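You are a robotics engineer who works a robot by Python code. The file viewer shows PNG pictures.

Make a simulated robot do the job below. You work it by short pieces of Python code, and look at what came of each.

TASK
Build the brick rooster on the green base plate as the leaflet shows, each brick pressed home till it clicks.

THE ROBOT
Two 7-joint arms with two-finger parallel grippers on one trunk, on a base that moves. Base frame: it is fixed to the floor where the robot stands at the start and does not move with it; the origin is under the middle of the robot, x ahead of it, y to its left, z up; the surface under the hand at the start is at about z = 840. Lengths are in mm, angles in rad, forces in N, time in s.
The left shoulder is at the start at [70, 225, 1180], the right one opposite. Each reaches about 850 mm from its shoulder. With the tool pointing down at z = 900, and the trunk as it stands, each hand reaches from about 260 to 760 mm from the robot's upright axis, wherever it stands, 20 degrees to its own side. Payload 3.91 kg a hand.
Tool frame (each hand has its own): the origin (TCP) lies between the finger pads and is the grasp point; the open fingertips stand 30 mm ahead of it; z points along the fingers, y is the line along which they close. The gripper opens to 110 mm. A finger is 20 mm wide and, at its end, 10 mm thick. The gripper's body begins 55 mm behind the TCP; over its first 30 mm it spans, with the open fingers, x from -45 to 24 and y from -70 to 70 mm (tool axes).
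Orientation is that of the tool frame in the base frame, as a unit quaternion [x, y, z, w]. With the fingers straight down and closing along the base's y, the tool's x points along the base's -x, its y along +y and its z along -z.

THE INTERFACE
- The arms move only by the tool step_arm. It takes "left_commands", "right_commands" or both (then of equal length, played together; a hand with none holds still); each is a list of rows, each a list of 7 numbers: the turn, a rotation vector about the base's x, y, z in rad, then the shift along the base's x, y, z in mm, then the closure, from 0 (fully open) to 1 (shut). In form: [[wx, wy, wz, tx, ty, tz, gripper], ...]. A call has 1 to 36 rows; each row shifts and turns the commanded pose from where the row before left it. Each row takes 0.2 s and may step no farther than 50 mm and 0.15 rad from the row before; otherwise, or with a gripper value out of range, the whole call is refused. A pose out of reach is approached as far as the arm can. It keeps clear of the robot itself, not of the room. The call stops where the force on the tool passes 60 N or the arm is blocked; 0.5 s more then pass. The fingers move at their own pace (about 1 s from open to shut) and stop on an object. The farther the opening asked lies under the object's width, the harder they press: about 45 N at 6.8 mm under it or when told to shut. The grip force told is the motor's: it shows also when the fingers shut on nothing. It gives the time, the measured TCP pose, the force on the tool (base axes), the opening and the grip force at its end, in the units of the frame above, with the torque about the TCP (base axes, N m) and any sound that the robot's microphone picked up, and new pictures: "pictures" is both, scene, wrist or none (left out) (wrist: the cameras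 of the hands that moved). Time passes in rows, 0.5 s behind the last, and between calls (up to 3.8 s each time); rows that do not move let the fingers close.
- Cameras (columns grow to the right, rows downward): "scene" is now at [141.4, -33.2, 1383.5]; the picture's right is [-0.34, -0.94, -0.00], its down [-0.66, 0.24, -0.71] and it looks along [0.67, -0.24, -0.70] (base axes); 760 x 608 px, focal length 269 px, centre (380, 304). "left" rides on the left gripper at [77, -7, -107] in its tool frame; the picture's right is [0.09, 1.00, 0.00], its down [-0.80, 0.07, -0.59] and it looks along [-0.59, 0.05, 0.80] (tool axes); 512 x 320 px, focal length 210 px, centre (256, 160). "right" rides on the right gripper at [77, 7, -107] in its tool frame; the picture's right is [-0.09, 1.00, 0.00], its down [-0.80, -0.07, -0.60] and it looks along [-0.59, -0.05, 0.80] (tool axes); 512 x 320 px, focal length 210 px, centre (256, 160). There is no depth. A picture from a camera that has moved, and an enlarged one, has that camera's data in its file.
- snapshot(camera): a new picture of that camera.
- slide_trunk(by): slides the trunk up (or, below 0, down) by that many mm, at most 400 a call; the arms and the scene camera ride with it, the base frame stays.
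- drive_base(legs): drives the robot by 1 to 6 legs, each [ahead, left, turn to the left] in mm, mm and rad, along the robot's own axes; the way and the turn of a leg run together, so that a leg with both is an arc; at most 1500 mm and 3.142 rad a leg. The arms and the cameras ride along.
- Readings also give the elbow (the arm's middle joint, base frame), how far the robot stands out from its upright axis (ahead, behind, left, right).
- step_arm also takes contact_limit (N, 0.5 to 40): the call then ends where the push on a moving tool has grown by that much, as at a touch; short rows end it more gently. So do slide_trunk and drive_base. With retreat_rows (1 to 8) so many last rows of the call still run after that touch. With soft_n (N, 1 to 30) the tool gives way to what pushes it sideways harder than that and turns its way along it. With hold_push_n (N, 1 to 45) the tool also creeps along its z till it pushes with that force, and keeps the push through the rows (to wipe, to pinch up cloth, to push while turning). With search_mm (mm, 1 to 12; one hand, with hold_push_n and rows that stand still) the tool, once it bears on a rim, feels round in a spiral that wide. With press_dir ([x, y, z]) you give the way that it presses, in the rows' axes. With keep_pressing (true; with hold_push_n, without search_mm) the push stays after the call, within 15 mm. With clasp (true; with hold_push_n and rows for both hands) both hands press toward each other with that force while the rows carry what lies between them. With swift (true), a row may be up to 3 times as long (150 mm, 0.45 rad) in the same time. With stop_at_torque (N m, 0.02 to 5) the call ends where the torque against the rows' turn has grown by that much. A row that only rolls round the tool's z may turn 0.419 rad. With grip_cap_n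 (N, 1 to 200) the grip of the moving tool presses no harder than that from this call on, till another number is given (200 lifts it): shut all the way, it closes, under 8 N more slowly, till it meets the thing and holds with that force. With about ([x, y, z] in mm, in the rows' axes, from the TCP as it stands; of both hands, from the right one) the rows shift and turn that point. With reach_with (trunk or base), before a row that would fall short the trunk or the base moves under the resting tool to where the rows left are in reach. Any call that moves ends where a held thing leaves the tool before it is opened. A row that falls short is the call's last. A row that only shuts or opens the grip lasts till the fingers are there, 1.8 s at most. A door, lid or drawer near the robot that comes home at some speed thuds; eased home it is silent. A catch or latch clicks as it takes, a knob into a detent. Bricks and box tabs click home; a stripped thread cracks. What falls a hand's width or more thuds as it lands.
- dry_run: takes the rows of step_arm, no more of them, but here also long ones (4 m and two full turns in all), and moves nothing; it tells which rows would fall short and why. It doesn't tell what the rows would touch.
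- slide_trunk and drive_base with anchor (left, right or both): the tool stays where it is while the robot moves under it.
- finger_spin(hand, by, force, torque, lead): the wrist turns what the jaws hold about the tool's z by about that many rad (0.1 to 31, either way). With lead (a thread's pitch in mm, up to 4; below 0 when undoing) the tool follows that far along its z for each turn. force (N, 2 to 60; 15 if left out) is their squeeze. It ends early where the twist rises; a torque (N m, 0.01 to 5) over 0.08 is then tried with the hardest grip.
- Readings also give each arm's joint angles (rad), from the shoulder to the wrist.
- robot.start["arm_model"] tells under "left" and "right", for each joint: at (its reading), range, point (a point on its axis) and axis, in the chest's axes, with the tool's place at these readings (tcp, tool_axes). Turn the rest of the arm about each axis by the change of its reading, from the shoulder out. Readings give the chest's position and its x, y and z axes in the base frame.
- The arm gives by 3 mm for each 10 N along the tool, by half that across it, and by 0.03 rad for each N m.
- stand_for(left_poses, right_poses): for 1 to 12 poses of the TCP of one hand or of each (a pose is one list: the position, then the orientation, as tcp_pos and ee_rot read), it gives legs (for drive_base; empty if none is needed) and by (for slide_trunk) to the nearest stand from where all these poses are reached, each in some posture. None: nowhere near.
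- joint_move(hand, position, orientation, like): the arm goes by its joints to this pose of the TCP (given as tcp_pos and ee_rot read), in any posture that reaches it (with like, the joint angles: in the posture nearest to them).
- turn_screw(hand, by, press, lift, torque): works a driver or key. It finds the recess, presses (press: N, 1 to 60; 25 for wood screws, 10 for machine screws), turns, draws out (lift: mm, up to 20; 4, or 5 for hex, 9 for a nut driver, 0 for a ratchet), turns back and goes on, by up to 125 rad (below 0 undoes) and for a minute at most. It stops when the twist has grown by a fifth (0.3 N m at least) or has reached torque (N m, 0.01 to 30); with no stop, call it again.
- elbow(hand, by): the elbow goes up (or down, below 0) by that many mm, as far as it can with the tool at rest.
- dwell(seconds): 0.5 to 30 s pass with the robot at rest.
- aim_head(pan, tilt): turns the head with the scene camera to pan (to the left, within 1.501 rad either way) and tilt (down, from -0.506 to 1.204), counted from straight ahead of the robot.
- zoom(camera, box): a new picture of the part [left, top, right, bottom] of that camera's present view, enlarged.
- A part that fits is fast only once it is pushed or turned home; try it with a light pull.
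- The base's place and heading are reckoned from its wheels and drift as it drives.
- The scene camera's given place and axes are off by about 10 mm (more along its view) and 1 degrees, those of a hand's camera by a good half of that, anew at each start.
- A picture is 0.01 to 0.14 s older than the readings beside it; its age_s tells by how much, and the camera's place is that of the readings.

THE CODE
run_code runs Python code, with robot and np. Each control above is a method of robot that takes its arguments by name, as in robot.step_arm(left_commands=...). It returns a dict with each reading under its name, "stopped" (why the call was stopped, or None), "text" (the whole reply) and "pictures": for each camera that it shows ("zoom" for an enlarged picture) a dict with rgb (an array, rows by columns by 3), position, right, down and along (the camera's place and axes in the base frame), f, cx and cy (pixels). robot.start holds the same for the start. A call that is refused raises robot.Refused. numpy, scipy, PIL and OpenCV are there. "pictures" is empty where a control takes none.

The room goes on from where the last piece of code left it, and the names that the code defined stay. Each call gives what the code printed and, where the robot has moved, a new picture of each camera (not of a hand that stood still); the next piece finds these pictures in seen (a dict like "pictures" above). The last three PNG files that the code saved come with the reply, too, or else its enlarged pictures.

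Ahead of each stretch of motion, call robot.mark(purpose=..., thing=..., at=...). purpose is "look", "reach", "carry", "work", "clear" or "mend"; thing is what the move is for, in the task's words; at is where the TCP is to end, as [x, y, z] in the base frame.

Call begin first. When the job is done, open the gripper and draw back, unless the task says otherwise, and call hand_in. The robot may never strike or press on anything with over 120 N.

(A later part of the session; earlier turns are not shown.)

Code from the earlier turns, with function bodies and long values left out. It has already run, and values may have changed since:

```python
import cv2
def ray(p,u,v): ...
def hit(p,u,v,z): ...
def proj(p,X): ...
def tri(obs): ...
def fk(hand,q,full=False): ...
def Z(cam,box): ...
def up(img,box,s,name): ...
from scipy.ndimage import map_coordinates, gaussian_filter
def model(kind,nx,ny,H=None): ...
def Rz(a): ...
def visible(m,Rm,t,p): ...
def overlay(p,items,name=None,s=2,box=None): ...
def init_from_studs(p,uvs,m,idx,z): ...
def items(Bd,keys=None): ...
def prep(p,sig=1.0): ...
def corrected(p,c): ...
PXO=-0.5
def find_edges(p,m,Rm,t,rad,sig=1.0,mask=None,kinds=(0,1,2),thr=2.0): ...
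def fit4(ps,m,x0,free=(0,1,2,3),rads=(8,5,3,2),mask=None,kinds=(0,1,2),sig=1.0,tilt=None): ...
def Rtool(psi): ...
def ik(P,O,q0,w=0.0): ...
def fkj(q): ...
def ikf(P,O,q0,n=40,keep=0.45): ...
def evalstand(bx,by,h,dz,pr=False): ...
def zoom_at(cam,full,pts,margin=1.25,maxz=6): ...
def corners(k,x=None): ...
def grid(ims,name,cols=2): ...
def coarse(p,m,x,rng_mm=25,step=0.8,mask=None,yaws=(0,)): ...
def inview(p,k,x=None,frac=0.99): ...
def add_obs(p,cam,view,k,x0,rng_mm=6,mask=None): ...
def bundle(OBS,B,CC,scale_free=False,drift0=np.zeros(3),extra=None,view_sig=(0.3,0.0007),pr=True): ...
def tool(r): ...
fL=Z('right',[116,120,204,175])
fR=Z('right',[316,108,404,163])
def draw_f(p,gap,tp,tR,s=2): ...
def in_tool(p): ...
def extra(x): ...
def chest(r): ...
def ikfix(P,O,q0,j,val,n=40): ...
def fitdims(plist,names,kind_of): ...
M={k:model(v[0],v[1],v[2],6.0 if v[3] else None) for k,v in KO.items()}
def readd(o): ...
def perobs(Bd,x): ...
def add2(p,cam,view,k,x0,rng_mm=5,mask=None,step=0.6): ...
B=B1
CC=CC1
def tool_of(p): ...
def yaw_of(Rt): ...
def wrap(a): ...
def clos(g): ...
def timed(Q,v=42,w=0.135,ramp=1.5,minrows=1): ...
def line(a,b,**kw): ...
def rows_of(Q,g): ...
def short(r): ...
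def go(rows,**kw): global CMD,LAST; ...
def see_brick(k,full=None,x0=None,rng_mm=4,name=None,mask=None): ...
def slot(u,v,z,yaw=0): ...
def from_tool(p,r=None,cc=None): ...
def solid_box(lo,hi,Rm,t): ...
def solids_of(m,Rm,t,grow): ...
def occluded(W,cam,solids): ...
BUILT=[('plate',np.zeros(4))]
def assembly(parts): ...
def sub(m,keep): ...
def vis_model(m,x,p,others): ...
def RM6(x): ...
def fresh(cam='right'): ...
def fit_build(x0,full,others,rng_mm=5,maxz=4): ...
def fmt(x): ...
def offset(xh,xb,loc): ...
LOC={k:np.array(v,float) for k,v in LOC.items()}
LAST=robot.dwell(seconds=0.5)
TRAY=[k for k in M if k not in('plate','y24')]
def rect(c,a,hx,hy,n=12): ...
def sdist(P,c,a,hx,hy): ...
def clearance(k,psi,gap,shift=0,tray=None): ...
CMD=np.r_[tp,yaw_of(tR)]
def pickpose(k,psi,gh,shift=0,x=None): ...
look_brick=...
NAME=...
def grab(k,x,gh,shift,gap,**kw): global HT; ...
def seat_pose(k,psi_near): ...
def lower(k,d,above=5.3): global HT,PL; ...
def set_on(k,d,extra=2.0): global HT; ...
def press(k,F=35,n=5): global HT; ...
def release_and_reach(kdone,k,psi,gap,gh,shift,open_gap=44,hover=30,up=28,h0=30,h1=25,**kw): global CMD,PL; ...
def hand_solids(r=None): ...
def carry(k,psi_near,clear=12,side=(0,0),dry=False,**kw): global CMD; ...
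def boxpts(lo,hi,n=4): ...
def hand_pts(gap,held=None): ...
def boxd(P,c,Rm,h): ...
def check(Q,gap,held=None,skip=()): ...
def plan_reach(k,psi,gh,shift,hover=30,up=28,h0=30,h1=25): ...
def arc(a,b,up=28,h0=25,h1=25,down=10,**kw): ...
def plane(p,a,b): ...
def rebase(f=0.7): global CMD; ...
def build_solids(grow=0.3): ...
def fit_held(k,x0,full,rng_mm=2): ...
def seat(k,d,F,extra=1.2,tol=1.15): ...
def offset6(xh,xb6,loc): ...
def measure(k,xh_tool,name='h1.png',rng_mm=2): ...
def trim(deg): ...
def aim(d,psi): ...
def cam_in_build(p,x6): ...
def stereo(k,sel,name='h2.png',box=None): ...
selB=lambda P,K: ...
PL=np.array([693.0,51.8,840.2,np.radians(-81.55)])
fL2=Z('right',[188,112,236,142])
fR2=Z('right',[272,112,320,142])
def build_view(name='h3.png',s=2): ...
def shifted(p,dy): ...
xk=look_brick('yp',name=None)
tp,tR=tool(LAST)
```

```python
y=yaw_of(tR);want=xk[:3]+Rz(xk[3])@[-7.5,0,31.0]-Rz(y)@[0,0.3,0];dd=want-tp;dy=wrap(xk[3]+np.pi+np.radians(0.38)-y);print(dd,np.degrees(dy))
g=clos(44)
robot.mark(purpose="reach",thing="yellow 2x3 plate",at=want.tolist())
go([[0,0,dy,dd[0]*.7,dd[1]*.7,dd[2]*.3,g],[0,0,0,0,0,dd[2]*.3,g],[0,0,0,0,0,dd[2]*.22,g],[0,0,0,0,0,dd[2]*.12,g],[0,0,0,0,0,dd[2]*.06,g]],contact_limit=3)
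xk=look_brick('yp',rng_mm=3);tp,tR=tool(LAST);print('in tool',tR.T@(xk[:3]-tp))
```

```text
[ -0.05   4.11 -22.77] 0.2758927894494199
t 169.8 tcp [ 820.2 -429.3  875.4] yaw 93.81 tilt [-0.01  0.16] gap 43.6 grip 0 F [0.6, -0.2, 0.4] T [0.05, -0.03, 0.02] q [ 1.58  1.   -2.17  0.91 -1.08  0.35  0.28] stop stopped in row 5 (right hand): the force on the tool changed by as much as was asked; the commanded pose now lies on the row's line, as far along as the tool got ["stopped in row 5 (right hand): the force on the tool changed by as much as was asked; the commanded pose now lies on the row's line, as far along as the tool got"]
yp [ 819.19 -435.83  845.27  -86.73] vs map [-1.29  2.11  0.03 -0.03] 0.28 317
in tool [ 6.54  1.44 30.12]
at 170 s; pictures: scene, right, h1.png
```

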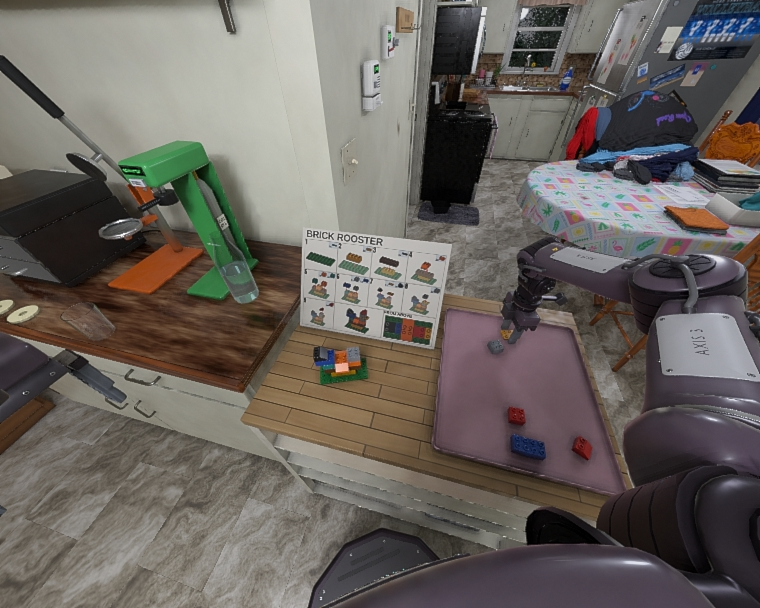

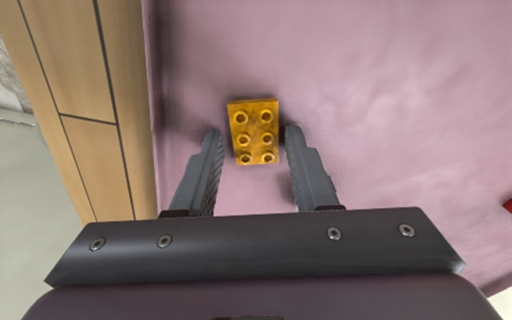

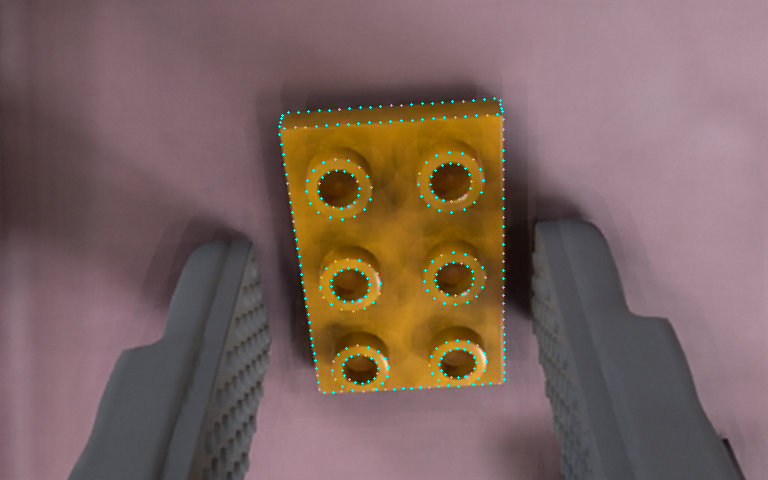

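```python
CMD=np.r_[tp,CMD[3]];mv=tR@[-0.5,1.1,0]
go([[0,0,0,mv[0],mv[1],1.3,clos(44)],[0,0,0,0,0,0,1]])
tp,tR=tool(LAST);xh,xh6,e,e6,pch,mh=fit_held('yp',xk,fresh());HT=np.r_[tR.T@(xh[:3]-tp),wrap(xh[3]-yaw_of(tR))]
print('held',fmt(xh6),round(e6,2),'in tool',fmt(HT));_=overlay(pch,[(mh,Rz(xh[3]),xh[:3])],'h2.png',s=1.5);TRAY.remove('yp')
```

```text
t 171.6 tcp [ 819.1 -429.1  878.3] yaw 93.81 tilt [-0.25  0.07] gap 30.8 grip 45 F [-0.5, 0.1, -1.2] T [-0.02, 0.0, -0.02] q [ 1.58  1.01 -2.16  0.93 -1.09  0.34  0.29] stop None []
held [ 819.05 -434.94  847.19  -86.24    0.47    0.43] 0.32 in tool [  6.06   0.26  30.89 179.85]
at 172 s; pictures: scene, right, h2.png
```

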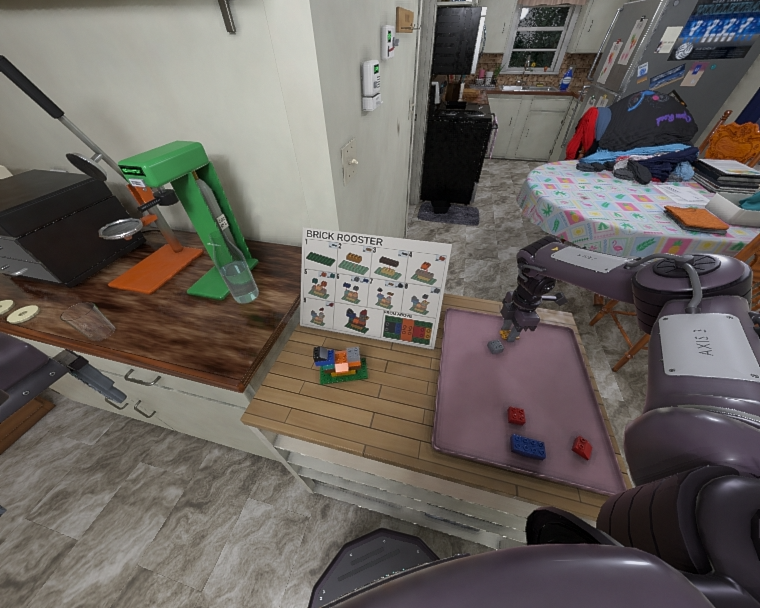

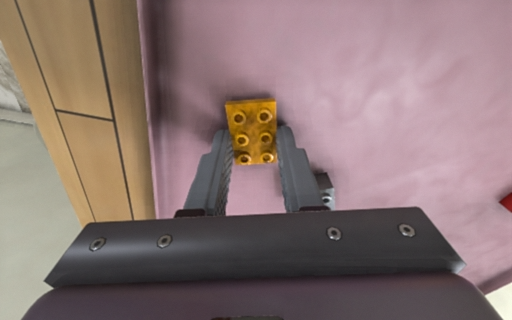

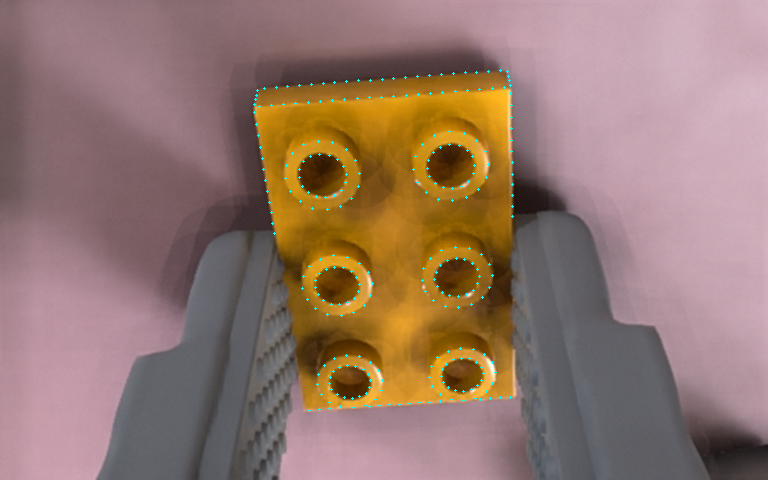

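```python
def carry(k,psi_near,clear=13,side=(0,0),dry=False,**kw):
    global CMD
    sp=seat_pose(k,np.radians(psi_near));hv=sp+np.r_[Rz(PL[3])@[side[0],side[1],clear],0];Q=arc(CMD,hv,**kw)
    Q=np.vstack([Q]+[hv-[0,0,z_,0] for z_ in(1.2,2.0,2.4)]);rows=rows_of(Q,1)
    dr=robot.dry_run(right_commands=rows)['text'];print(len(rows),fmt(CMD),'->',fmt(hv),dr)
    if dry or 'every row' not in dr: return Q
    robot.mark(purpose="carry",thing=NAME[k]+" to its place on the rooster",at=sp[:3].tolist());go(rows);return Q
rebase(0.4);BOW=np.array([-32,0,0,0.])
kw=dict(side=(0,0),up=32,h0=45,h1=20,down=10,ramp=2.8)
Q=carry('yp',98,dry=True,**kw);check(Q,31,'yp')
_=carry('yp',98,**kw)
d,HT,xb=measure('yp',HT,rng_mm=5)
```

```text
19 [ 819.08 -428.96  877.34   93.57] -> [698.22  18.27 966.89  98.6 ] every row is in reach
clear [((6.2, 19.0), 'B_g1'), ((21.4, 2.5), 'g2'), ((25.4, 19.0), 'B_o22'), ((25.4, 19.0), 'B_os1'), ((25.4, 19.0), 'B_os2'), ((29.2, 6.5), 'leaflet')] leaflet (29.2, 6.5) zmax 982.0
19 [ 819.08 -428.96  877.34   93.57] -> [698.22  18.27 966.89  98.6 ] every row is in reach
t 176.5 tcp [697.3  19.6 965.7] yaw 98.60 tilt [-0.16 -0.01] gap 30.8 grip 46 F [0.0, 0.0, 0.2] T [-0.01, 0.03, 0.03] q [ 1.75  0.34 -2.    1.41 -1.23  0.23  1.27] stop None []
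held [697.75  13.76 934.64 278.45   0.61   0.48] 0.29 in tool [  6.12   0.29  30.74 179.8 ]
build [692.96  52.75 842.04 -81.37] [-0.82 -0.13] 0.52 0.44 707
offset [  0.93   0.83 -10.22   0.11] (level fit [  1.09  -0.29 -10.12   0.23] )
at 176 s; pictures: scene, right, h1.png
```

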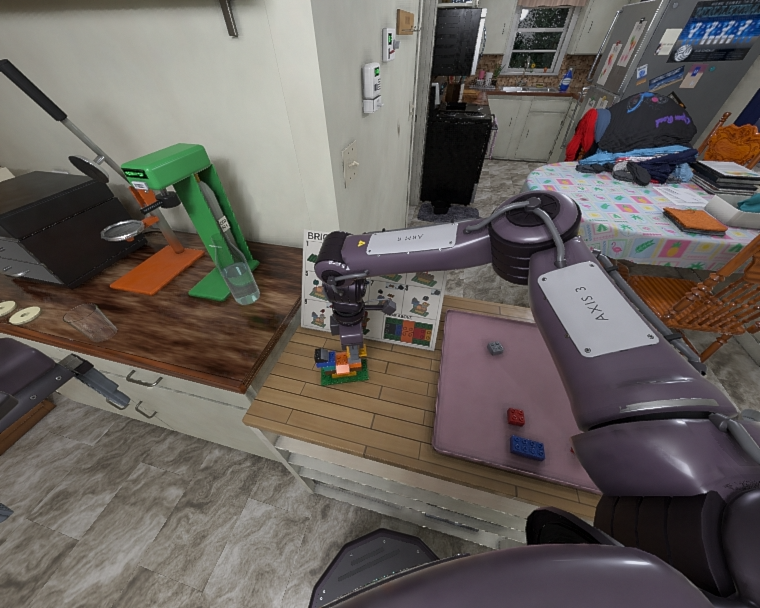

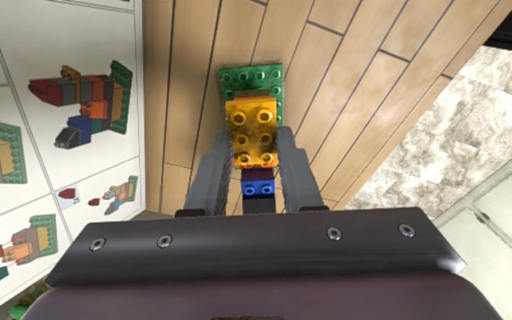

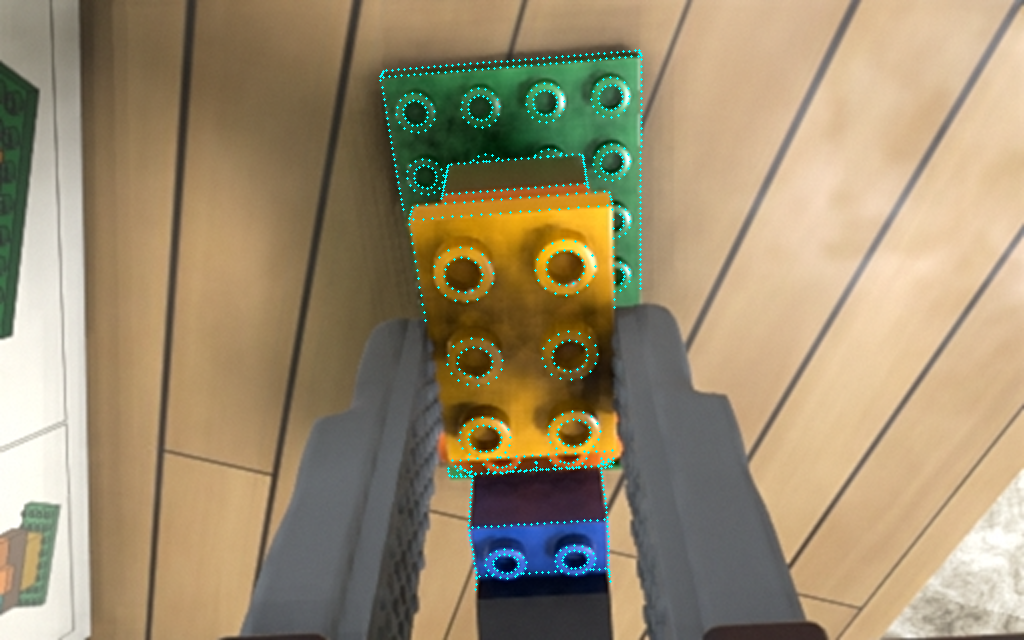

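```python
PL=xb.copy()
d,xb=lower('yp',d+[-0.15,-0.1,0,0],5.2)
selY=lambda P,K:(P[:,0]>9)|((P[:,0]<-19)&(P[:,1]<-10)&(K==0))
print(stereo('yp',selY))
```

```text
t 177.2 tcp [698.1  18.6 959.8] yaw 98.60 tilt [-0.09  0.07] gap 30.8 grip 45 F [-0.2, 0.4, 0.8] T [0.01, 0.01, -0.03] q [ 1.74  0.34 -2.01  1.4  -1.22  0.22  1.27] stop None []
held [698.62  12.77 928.78 278.44   0.64   0.26] 0.28 in tool [  6.12   0.3   30.77 179.82]
build [693.61  51.23 840.25 -81.4 ] [-0.92 -0.17] 0.5 0.44 718
offset [ 0.7   0.32 -6.05  0.09] (level fit [ 0.9  -0.86 -5.98  0.18] )
n scene pts 106 held-seat in build frame: hand only [ 0.23 -0.75  6.09] both [-0.29 -0.57  5.53]
[ 0.62 -0.29 -5.52]
at 177 s; pictures: scene, right, h1.png, h2.png
```

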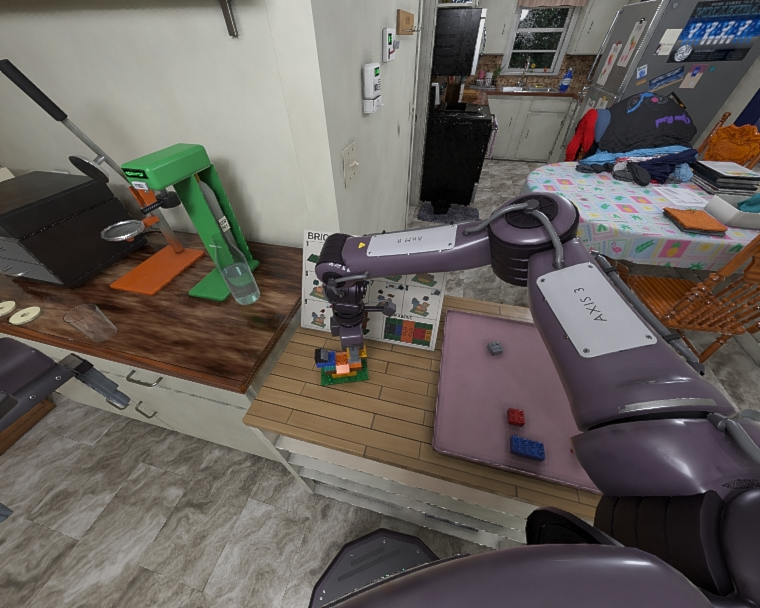

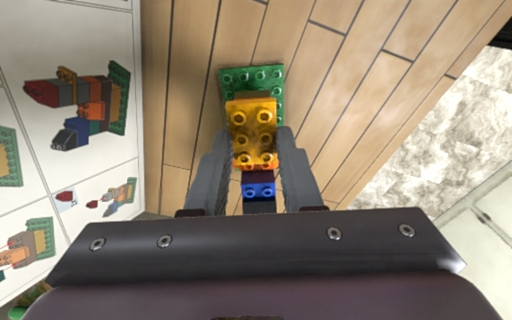

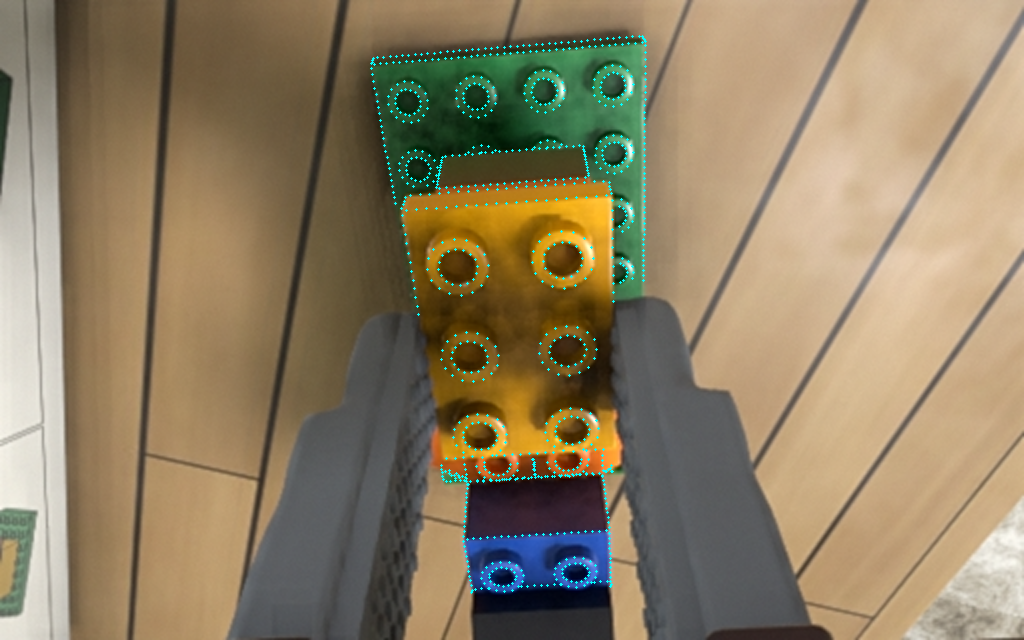

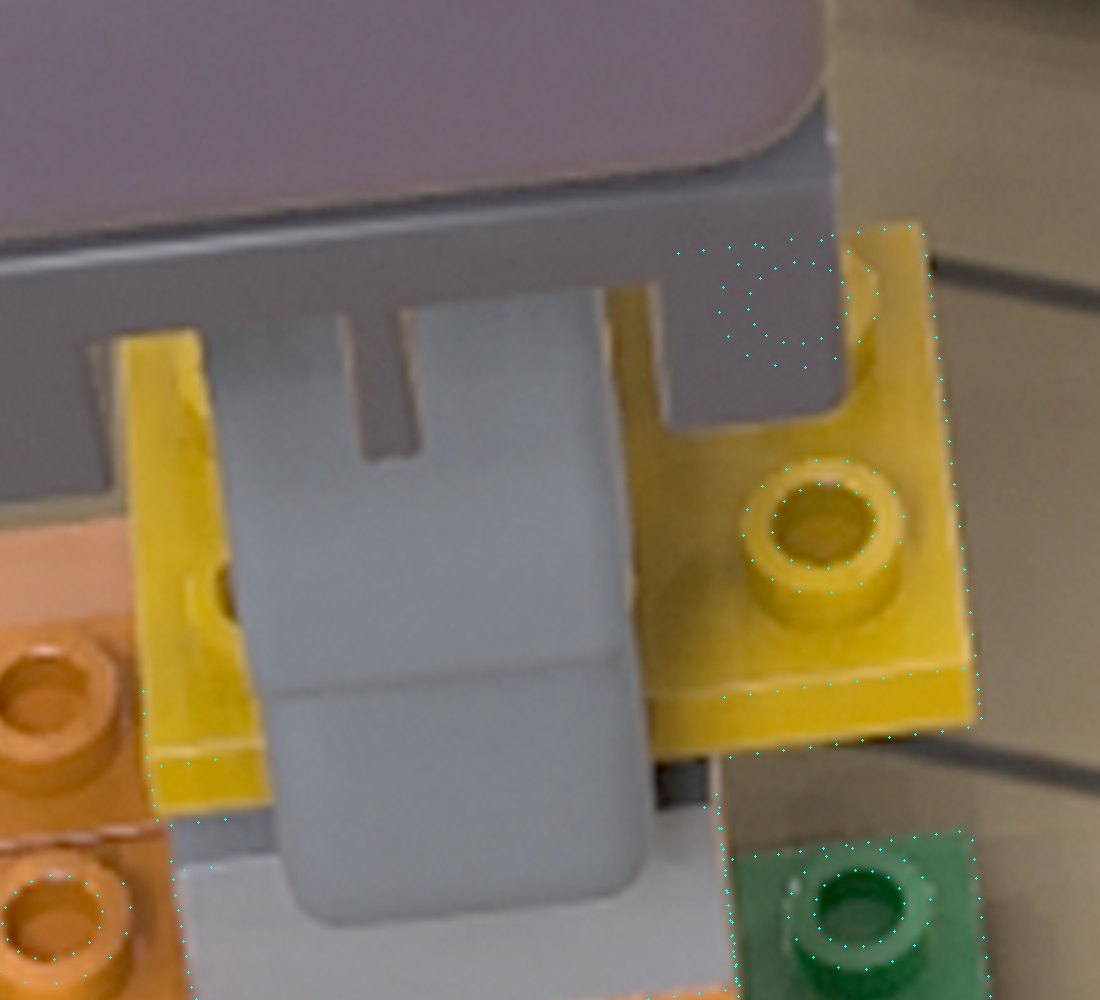

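```python
d,xb=set_on('yp',np.array([0.5,-0.65,-5.6,0]),extra=1.0);print(stereo('yp',selY))
```

```text
t 178.7 tcp [698.7  18.3 956.3] yaw 98.92 tilt [-0.01  0.16] gap 30.8 grip 45 F [-1.0, -1.9, 9.0] T [-0.04, 0.04, -0.05] q [ 1.74  0.34 -2.01  1.39 -1.21  0.22  1.26] stop None []
held [699.29  12.48 925.32 278.77   0.65   0.23] 0.25 in tool [  6.17   0.32  30.69 179.82]
build [693.4   51.31 839.81 -81.15] [-1.03 -0.15] 0.46 0.47 658
offset [ 0.04  0.91 -3.13  0.01] (level fit [ 0.21 -0.46 -2.98  0.1 ] )
n scene pts 78 held-seat in build frame: hand only [ 0.97 -0.19  3.08] both [ 1.2  -0.2   3.16]
[ 0.03  1.16 -3.18]
at 179 s; pictures: scene, h1.png, h2.png
```

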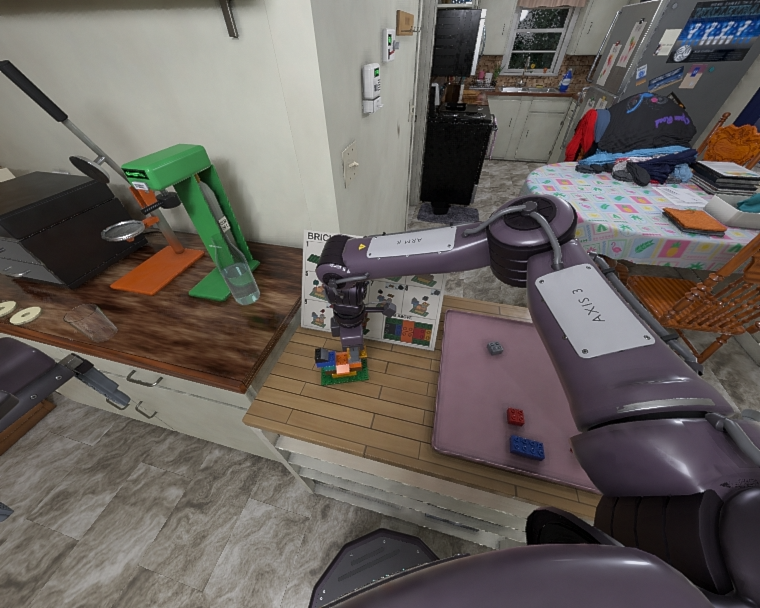

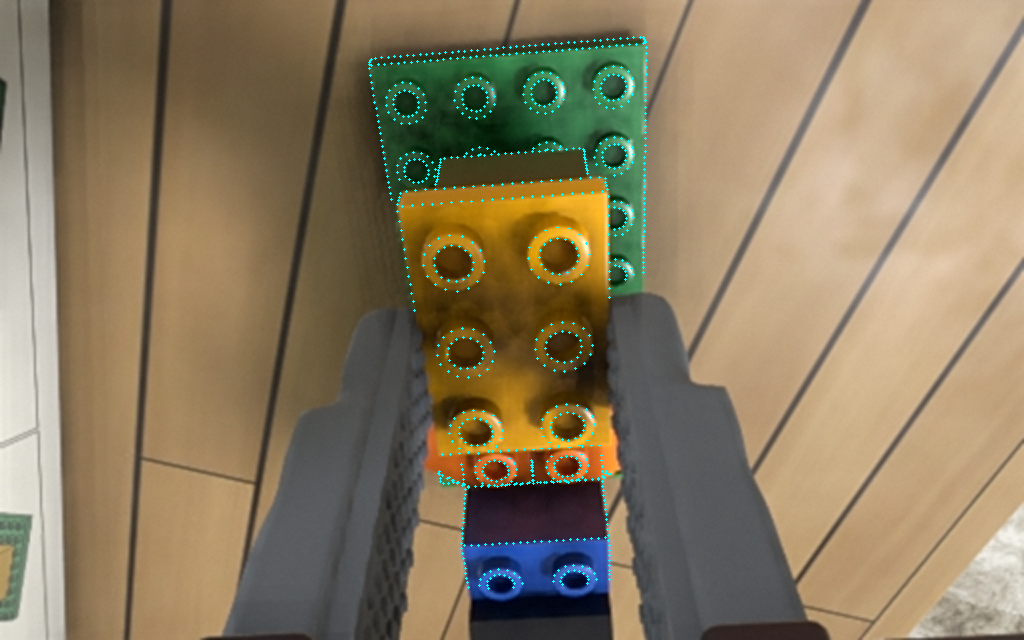

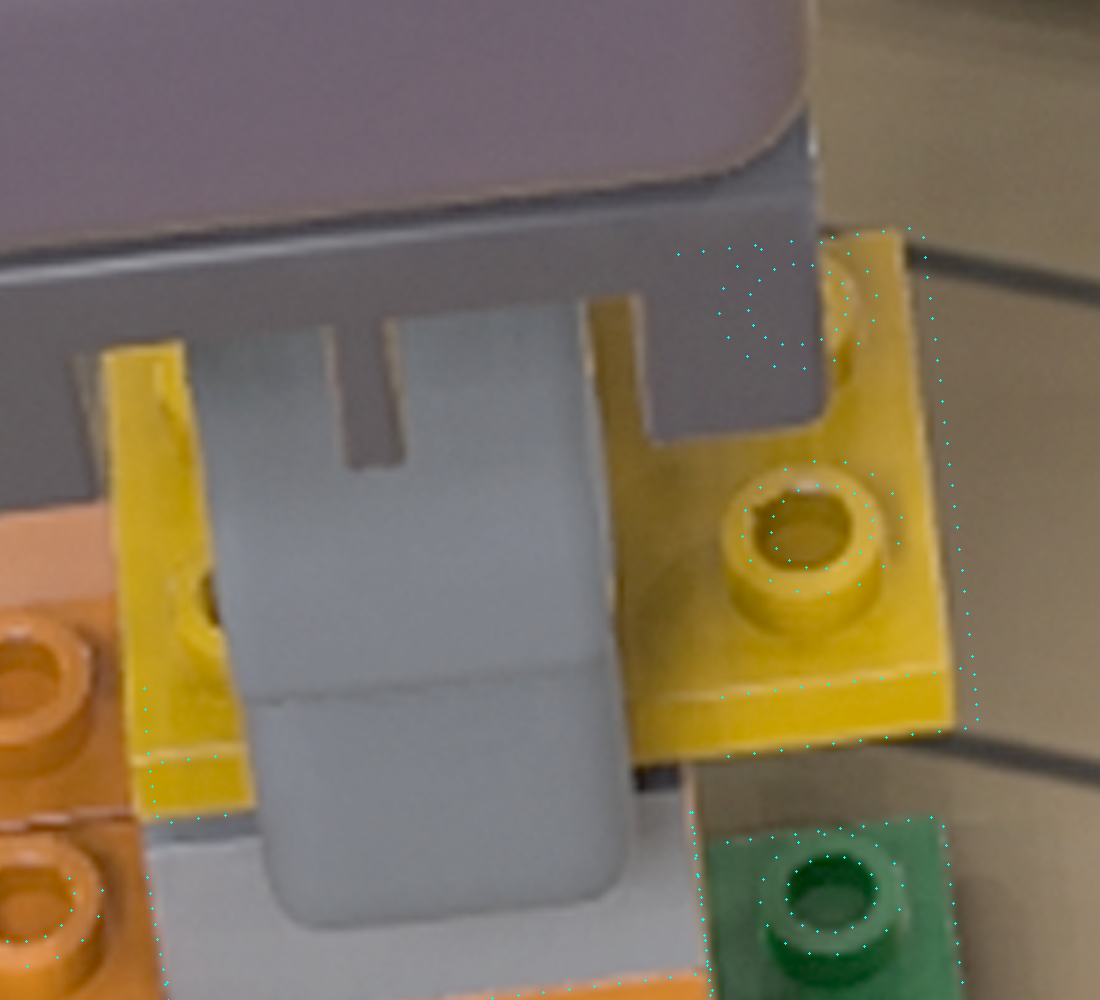

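```python
d,xb,ck=press('yp',22,4)
```

```text
t 179.8 tcp [699.1  18.5 953. ] yaw 98.76 tilt [ 0.01 -0.16] gap 30.8 grip 45 F [-2.9, -4.7, 23.4] T [-0.18, 0.13, 0.02] q [ 1.73  0.33 -2.01  1.38 -1.21  0.22  1.25] stop None ['heard: click']
held [699.7   12.5  922.07 278.57   0.33   0.11] 0.27 in tool [  6.09   0.31  30.76 179.8 ]
build [693.96  51.41 839.55 -81.62] [-1.14 -0.08] 0.46 0.46 646
offset [ 0.02  0.94 -0.1  -0.26] (level fit [ 0.08 -0.51  0.09 -0.17] )
at 180 s; pictures: scene, right, h1.png
```

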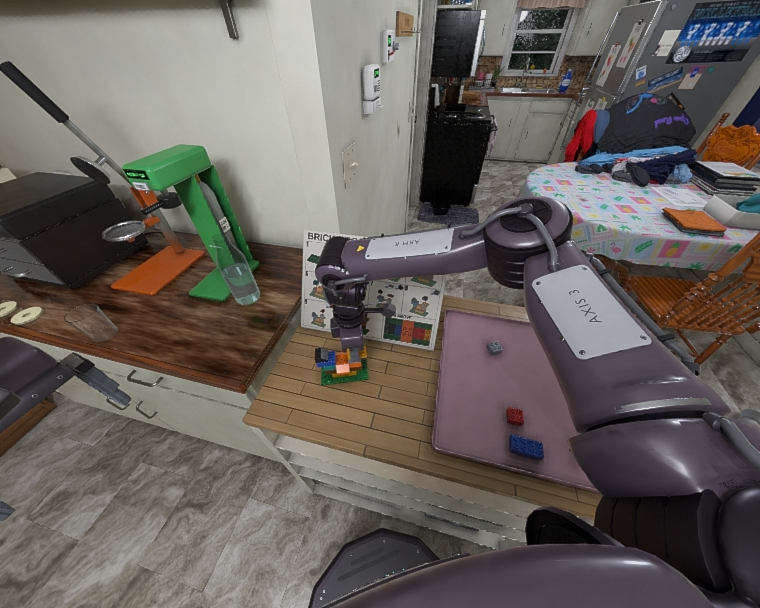

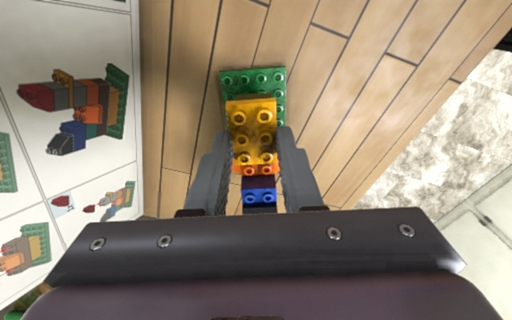

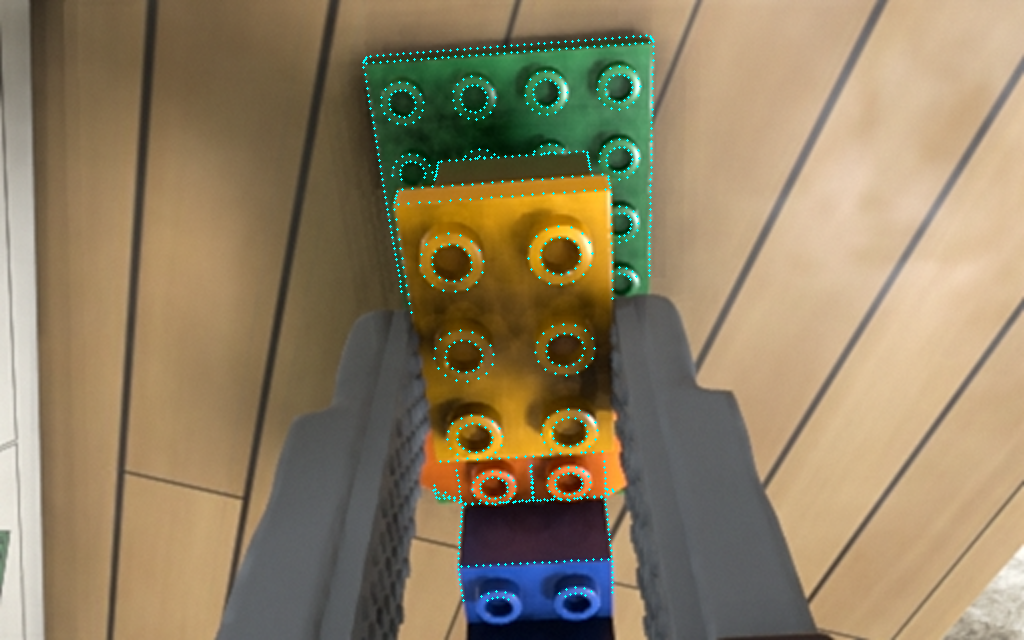

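```python
PL=np.array([693.5,51.6,840.2,np.radians(-81.4)]);BUILT.append(('yp',LOC['yp']));B['g2'][3]=np.radians(-76.6)
BOW=np.array([-25,0,0,0.])
check(plan_reach('g2',103.4,34.5,0,up=22,h0=18,h1=30),48,skip=('yp','g2'))
xk=release_and_reach('yp','g2',103.4,48,34.5,0,up=22,h0=18,h1=30,open_gap=44)
```

```text
clear [((7.5, 0.5), 'B_g1'), ((16.6, 0.0), 'B_o22'), ((16.6, 0.0), 'B_os1'), ((16.7, 0.0), 'B_os2'), ((34.8, 0.0), 'B_brown'), ((40.4, 0.0), 'B_b23')] leaflet (41.0, 9.5) zmax 979.0
13 [699.1   18.5  953.    98.76] -> [ 770.63 -377.53  909.74  103.4 ] every row is in reach
t 180.9 tcp [698.6  18.1 952.5] yaw 98.76 tilt [-0.06 -0.25] gap 43.3 grip 0 F [-0.1, -0.7, -0.3] T [0.01, 0.0, 0.0] q [ 1.73  0.33 -2.01  1.4  -1.22  0.21  1.26] stop None []
t 184.7 tcp [ 771.3 -378.3  911.3] yaw 103.40 tilt [-0.02  0.16] gap 47.5 grip 0 F [0.4, -0.4, -0.4] T [-0.04, -0.03, 0.02] q [ 1.79  1.17 -2.22  1.35 -1.15  0.18  0.31] stop None []
g2 [ 769.55 -376.41  844.46  -76.57] vs map [-1.08  1.12 -0.77  0.03] 0.32 255
at 185 s; pictures: scene, right, h1.png
```

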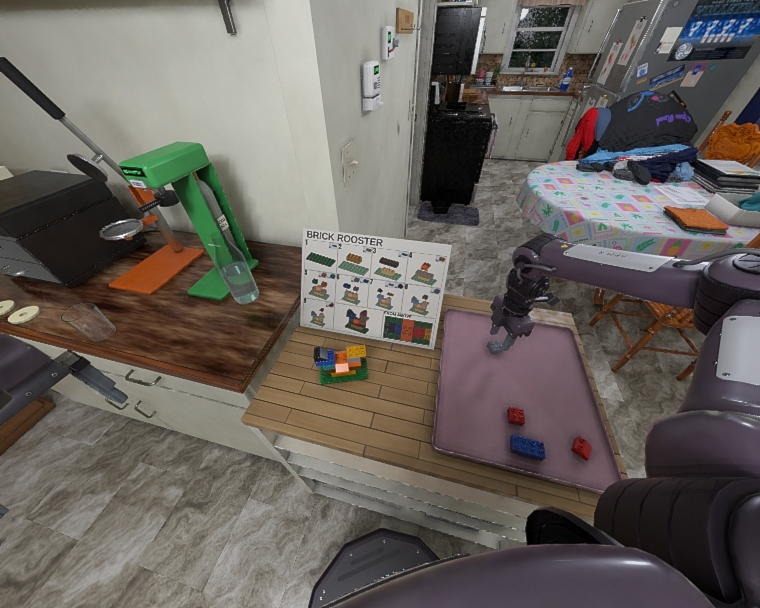

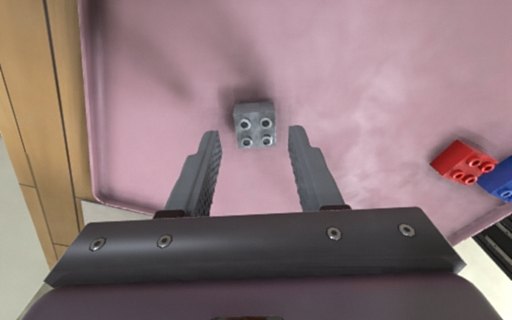

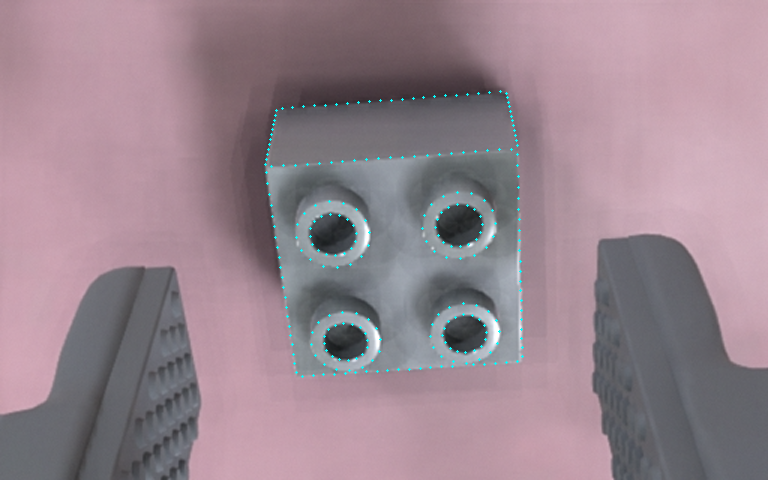

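```python
xk=look_brick('g2',name=None)
grab('g2',xk,34.5,0,46)
if 28<LAST['right_finger_gap']<33:
    rebase(0.4)
    kw=dict(side=(0,0),up=30,h0=45,h1=20,down=10,ramp=2.8)
    Q=carry('g2',98,dry=True,**kw);check(Q,31,'g2')
    _=carry('g2',98,**kw)
```

```text
g2 [ 769.56 -376.42  844.49  -76.59] vs map [-1.08  1.11 -0.75  0.01] 0.32 254
move [ -1.45   1.95 -32.31   0.4 ]
t 186.8 tcp [ 768.6 -374.7  879.5] yaw 103.81 tilt [ 0.11 -0.23] gap 30.4 grip 45 F [-0.4, 1.2, 0.0] T [0.04, -0.03, 0.03] q [ 1.66  1.15 -2.16  1.32 -1.09  0.15  0.32] stop None []
held [ 768.62 -375.68  846.57  -77.08    0.15    0.04] 0.23 in tool [  0.83   0.24  32.98 179.1 ]
17 [ 768.95 -375.23  878.25  103.8 ] -> [698.39  20.82 974.98  99.5 ] every row is in reach
clear [((6.2, 17.0), 'B_yp'), ((12.2, 17.0), 'B_g1'), ((31.4, 17.0), 'B_o22'), ((31.4, 17.0), 'B_os1'), ((31.4, 17.0), 'B_os2'), ((34.4, 17.0), 'B_b23')] leaflet (44.0, 4.5) zmax 989.0
17 [ 768.95 -375.23  878.25  103.8 ] -> [698.39  20.82 974.98  99.5 ] every row is in reach
t 191.0 tcp [698.3  19.8 971.9] yaw 99.82 tilt [-0.26  0.22] gap 30.4 grip 45 F [-0.3, 0.4, -0.5] T [-0.03, 0.03, 0.01] q [ 1.77  0.34 -1.99  1.41 -1.25  0.24  1.25] stop None []
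at 191 s; pictures: scene, right, h2.png
```

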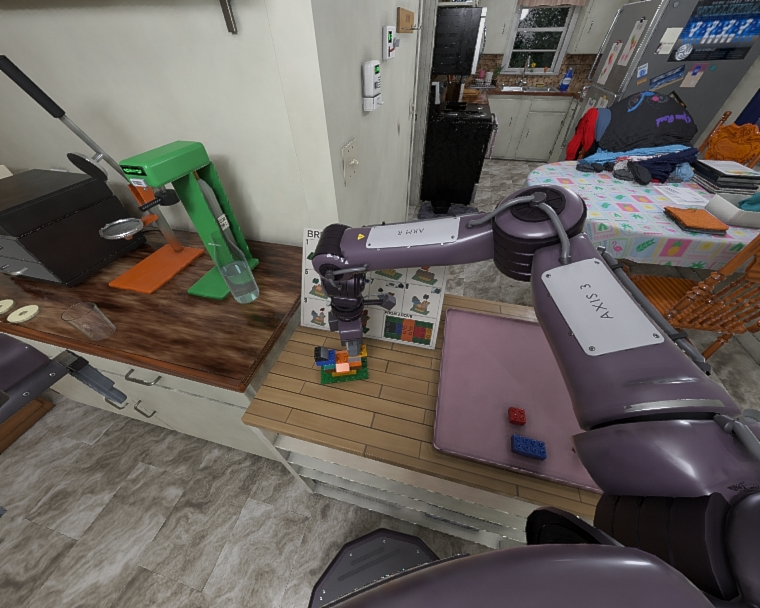

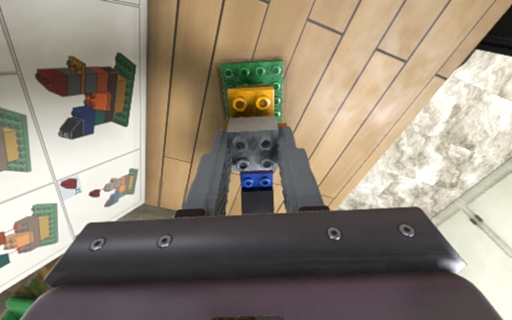

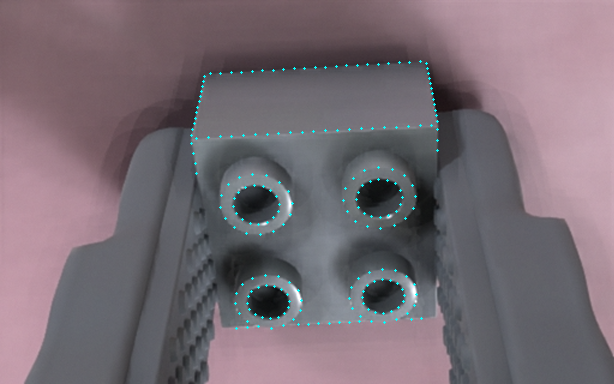

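```python
def stereo(k,sel,name='h2.png'):
    full=fresh();tp,tR=tool(LAST);xh0=np.r_[tp+tR@HT[:3],yaw_of(tR)+HT[3]]
    xh,xh6,e,e6,pch,mh=fit_held(k,xh0,full);oth=hand_solids()+solids_of(M[k],Rz(xh[3]),xh[:3],0.7)
    xb,xb6,e,e6,pcb,mb,n=fit_build(PL,full,oth,2)
    sc=corrected(fresh('scene'),CC['scene']);A=assembly(BUILT)
    W=np.vstack([A['P']@Rz(xb[3]).T+xb[:3],corners(k,xh)])
    ps=corrected(zoom_at('scene',sc,W,1.15,8),CC['scene'])
    m=vis_model(A,xb,ps,oth);xs=coarse(ps,m,xb.copy(),6,0.4);xs,e,n=fit4([ps],m,xs,rads=(4,3));xs6,e,n=fit4([ps],m,np.r_[xs,0,0],free=range(6),rads=(3,2))
    qs=cam_in_build(ps,xs6);Rb=RM6(xb6);l0=np.r_[Rb.T@(xh[:3]-xb6[:3]),xh[3]-xb6[3]]
    ms=sub(M[k],visible(M[k],Rz(l0[3]),l0[:3],qs)&sel(M[k]['P'],M[k]['K']))
    # the head gives u and z; v comes from the hand camera
    g=prep(qs,1.2);gx=np.gradient(g,axis=1);gy=np.gradient(g,axis=0);best=(-1,)
    for du in np.arange(-2.5,2.51,0.1):
        for dz in np.arange(-2.5,2.51,0.25):
            Wd=ms['P']@Rz(l0[3]).T+l0[:3]+[du,0,dz];uv=proj(qs,Wd);tt=proj(qs,Wd+.2*ms['T']@Rz(l0[3]).T)-uv;tt/=np.linalg.norm(tt,axis=1)[:,None]
            c=[uv[:,1]+PXO,uv[:,0]+PXO];G=np.stack([map_coordinates(gx[...,j],c,order=1)*-tt[:,1]+map_coordinates(gy[...,j],c,order=1)*tt[:,0] for j in range(3)],-1)
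            s=np.minimum(np.linalg.norm(G,axis=1),12).mean()
            if s>best[0]: best=(s,du,dz)
    l=l0+[best[1],0,best[2],0]
    print('held-seat in build frame: hand',(l0[:3]-LOC[k][:3]),'head',(l[:3]-LOC[k][:3]),len(ms['P']))
    q2=dict(qs);q2['rgb']=np.clip(255*(qs['rgb']/255.)**0.8,0,255).astype(np.uint8)
    c=proj(qs,l[:3])[0];overlay(q2,[(ms,Rz(l[3]),l[:3]),(m,np.eye(3),np.zeros(3))],name,s=5,box=[max(0,c[0]-100),max(0,c[1]-100),c[0]+110,c[1]+80]);return Rz(xb[3])@(LOC[k][:3]-l[:3])
selG=lambda P,K:(K==0)&(np.abs(P[:,0])>12.5)&(P[:,1]<-9)
d,HT,xb=measure('g2',HT,rng_mm=5);PL=xb.copy();ds=stereo('g2',selG);print(ds)
```

```text
held [697.99  18.91 939.14 279.04   0.44   0.54] 0.2 in tool [  0.99   0.16  32.93 178.99]
build [693.84  51.28 840.82 -81.57] [-0.25  0.02] 0.54 0.49 696
offset [ 0.4   1.   -9.6  -0.43] (level fit [ 0.37  0.7  -9.34 -0.38] )
held-seat in build frame: hand [ 0.93 -0.53  9.59] head [ 1.43 -0.53  9.84] 42
[ 0.32  1.5  -9.84]
at 191 s; pictures: h1.png, h2.png
```

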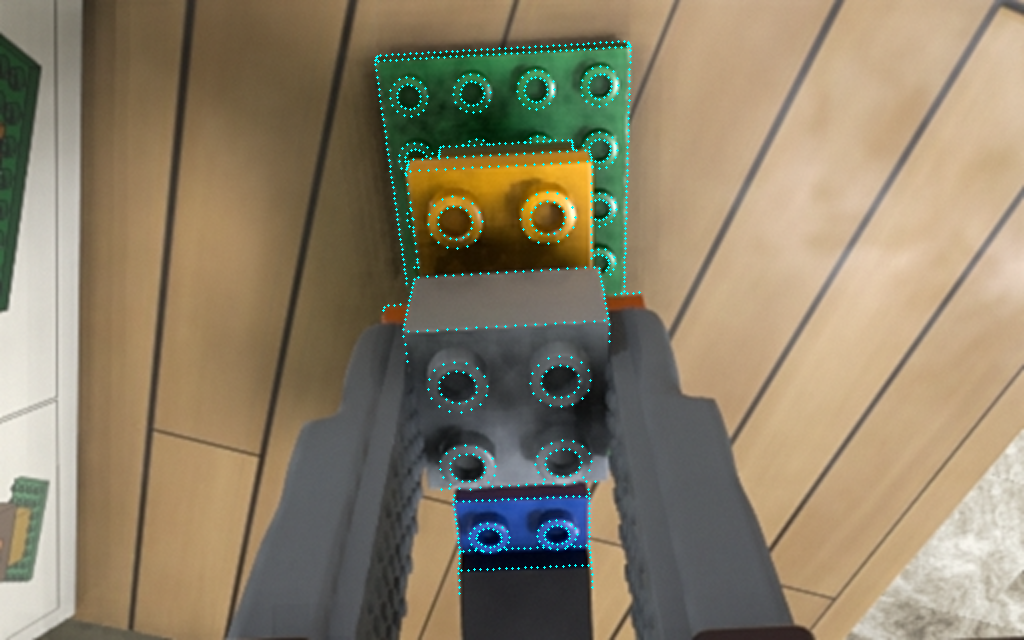

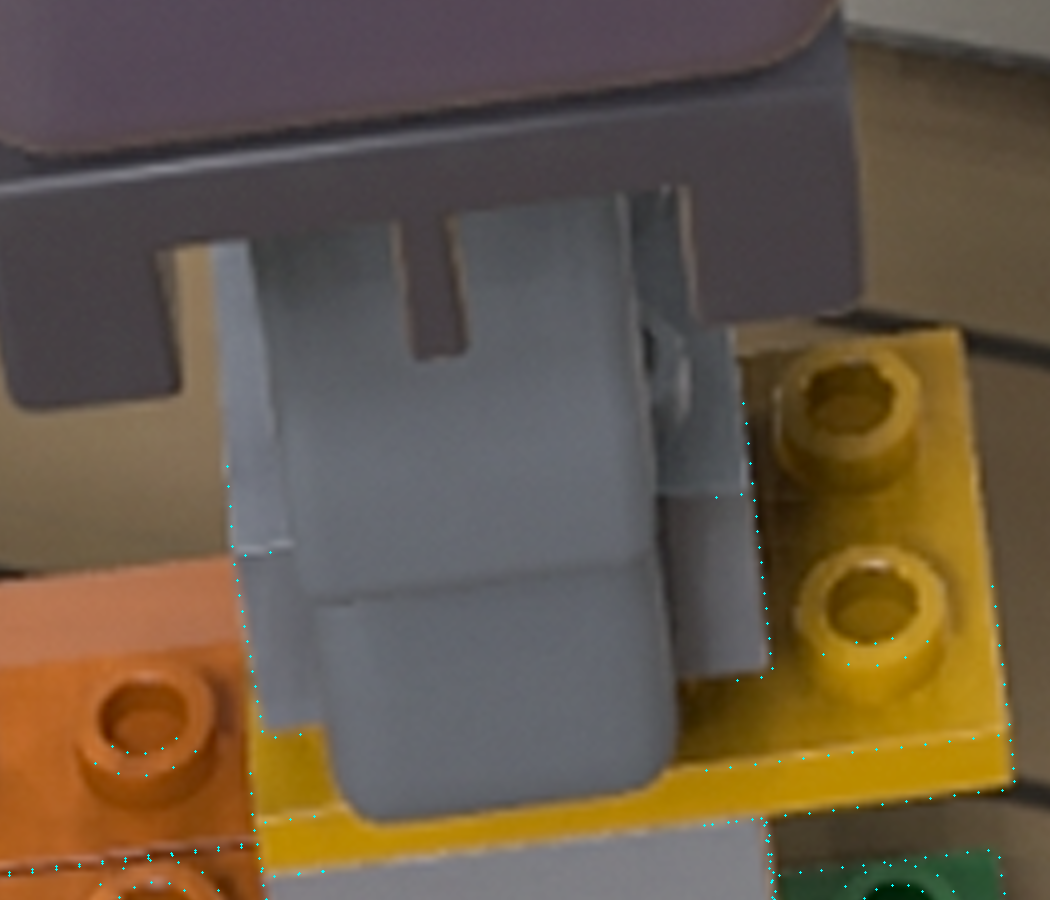

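```python
d,xb=lower('g2',np.array([0.25,1.2,-9.8,np.radians(-0.4)]),5.1);ds=stereo('g2',selG);print(ds)
```

```text
t 191.7 tcp [699.9  22.2 967.7] yaw 99.41 tilt [-0.25  0.06] gap 30.4 grip 45 F [-0.6, 0.1, 1.0] T [0.02, -0.03, 0.0] q [ 1.76  0.33 -1.99  1.4  -1.24  0.24  1.25] stop None []
held [699.58  21.22 934.94 278.64   0.29   0.56] 0.2 in tool [  0.97   0.16  32.91 178.99]
build [694.61  52.06 840.91 -81.45] [-0.4  -0.06] 0.59 0.49 655
offset [-0.43 -0.26 -5.58  0.04] (level fit [-0.39 -0.83 -5.08  0.16] )
held-seat in build frame: hand [-0.2   0.47  5.58] head [0.4  0.47 5.83] 47
[-0.52  0.33 -5.83]
at 192 s; pictures: scene, right, h1.png, h2.png
```

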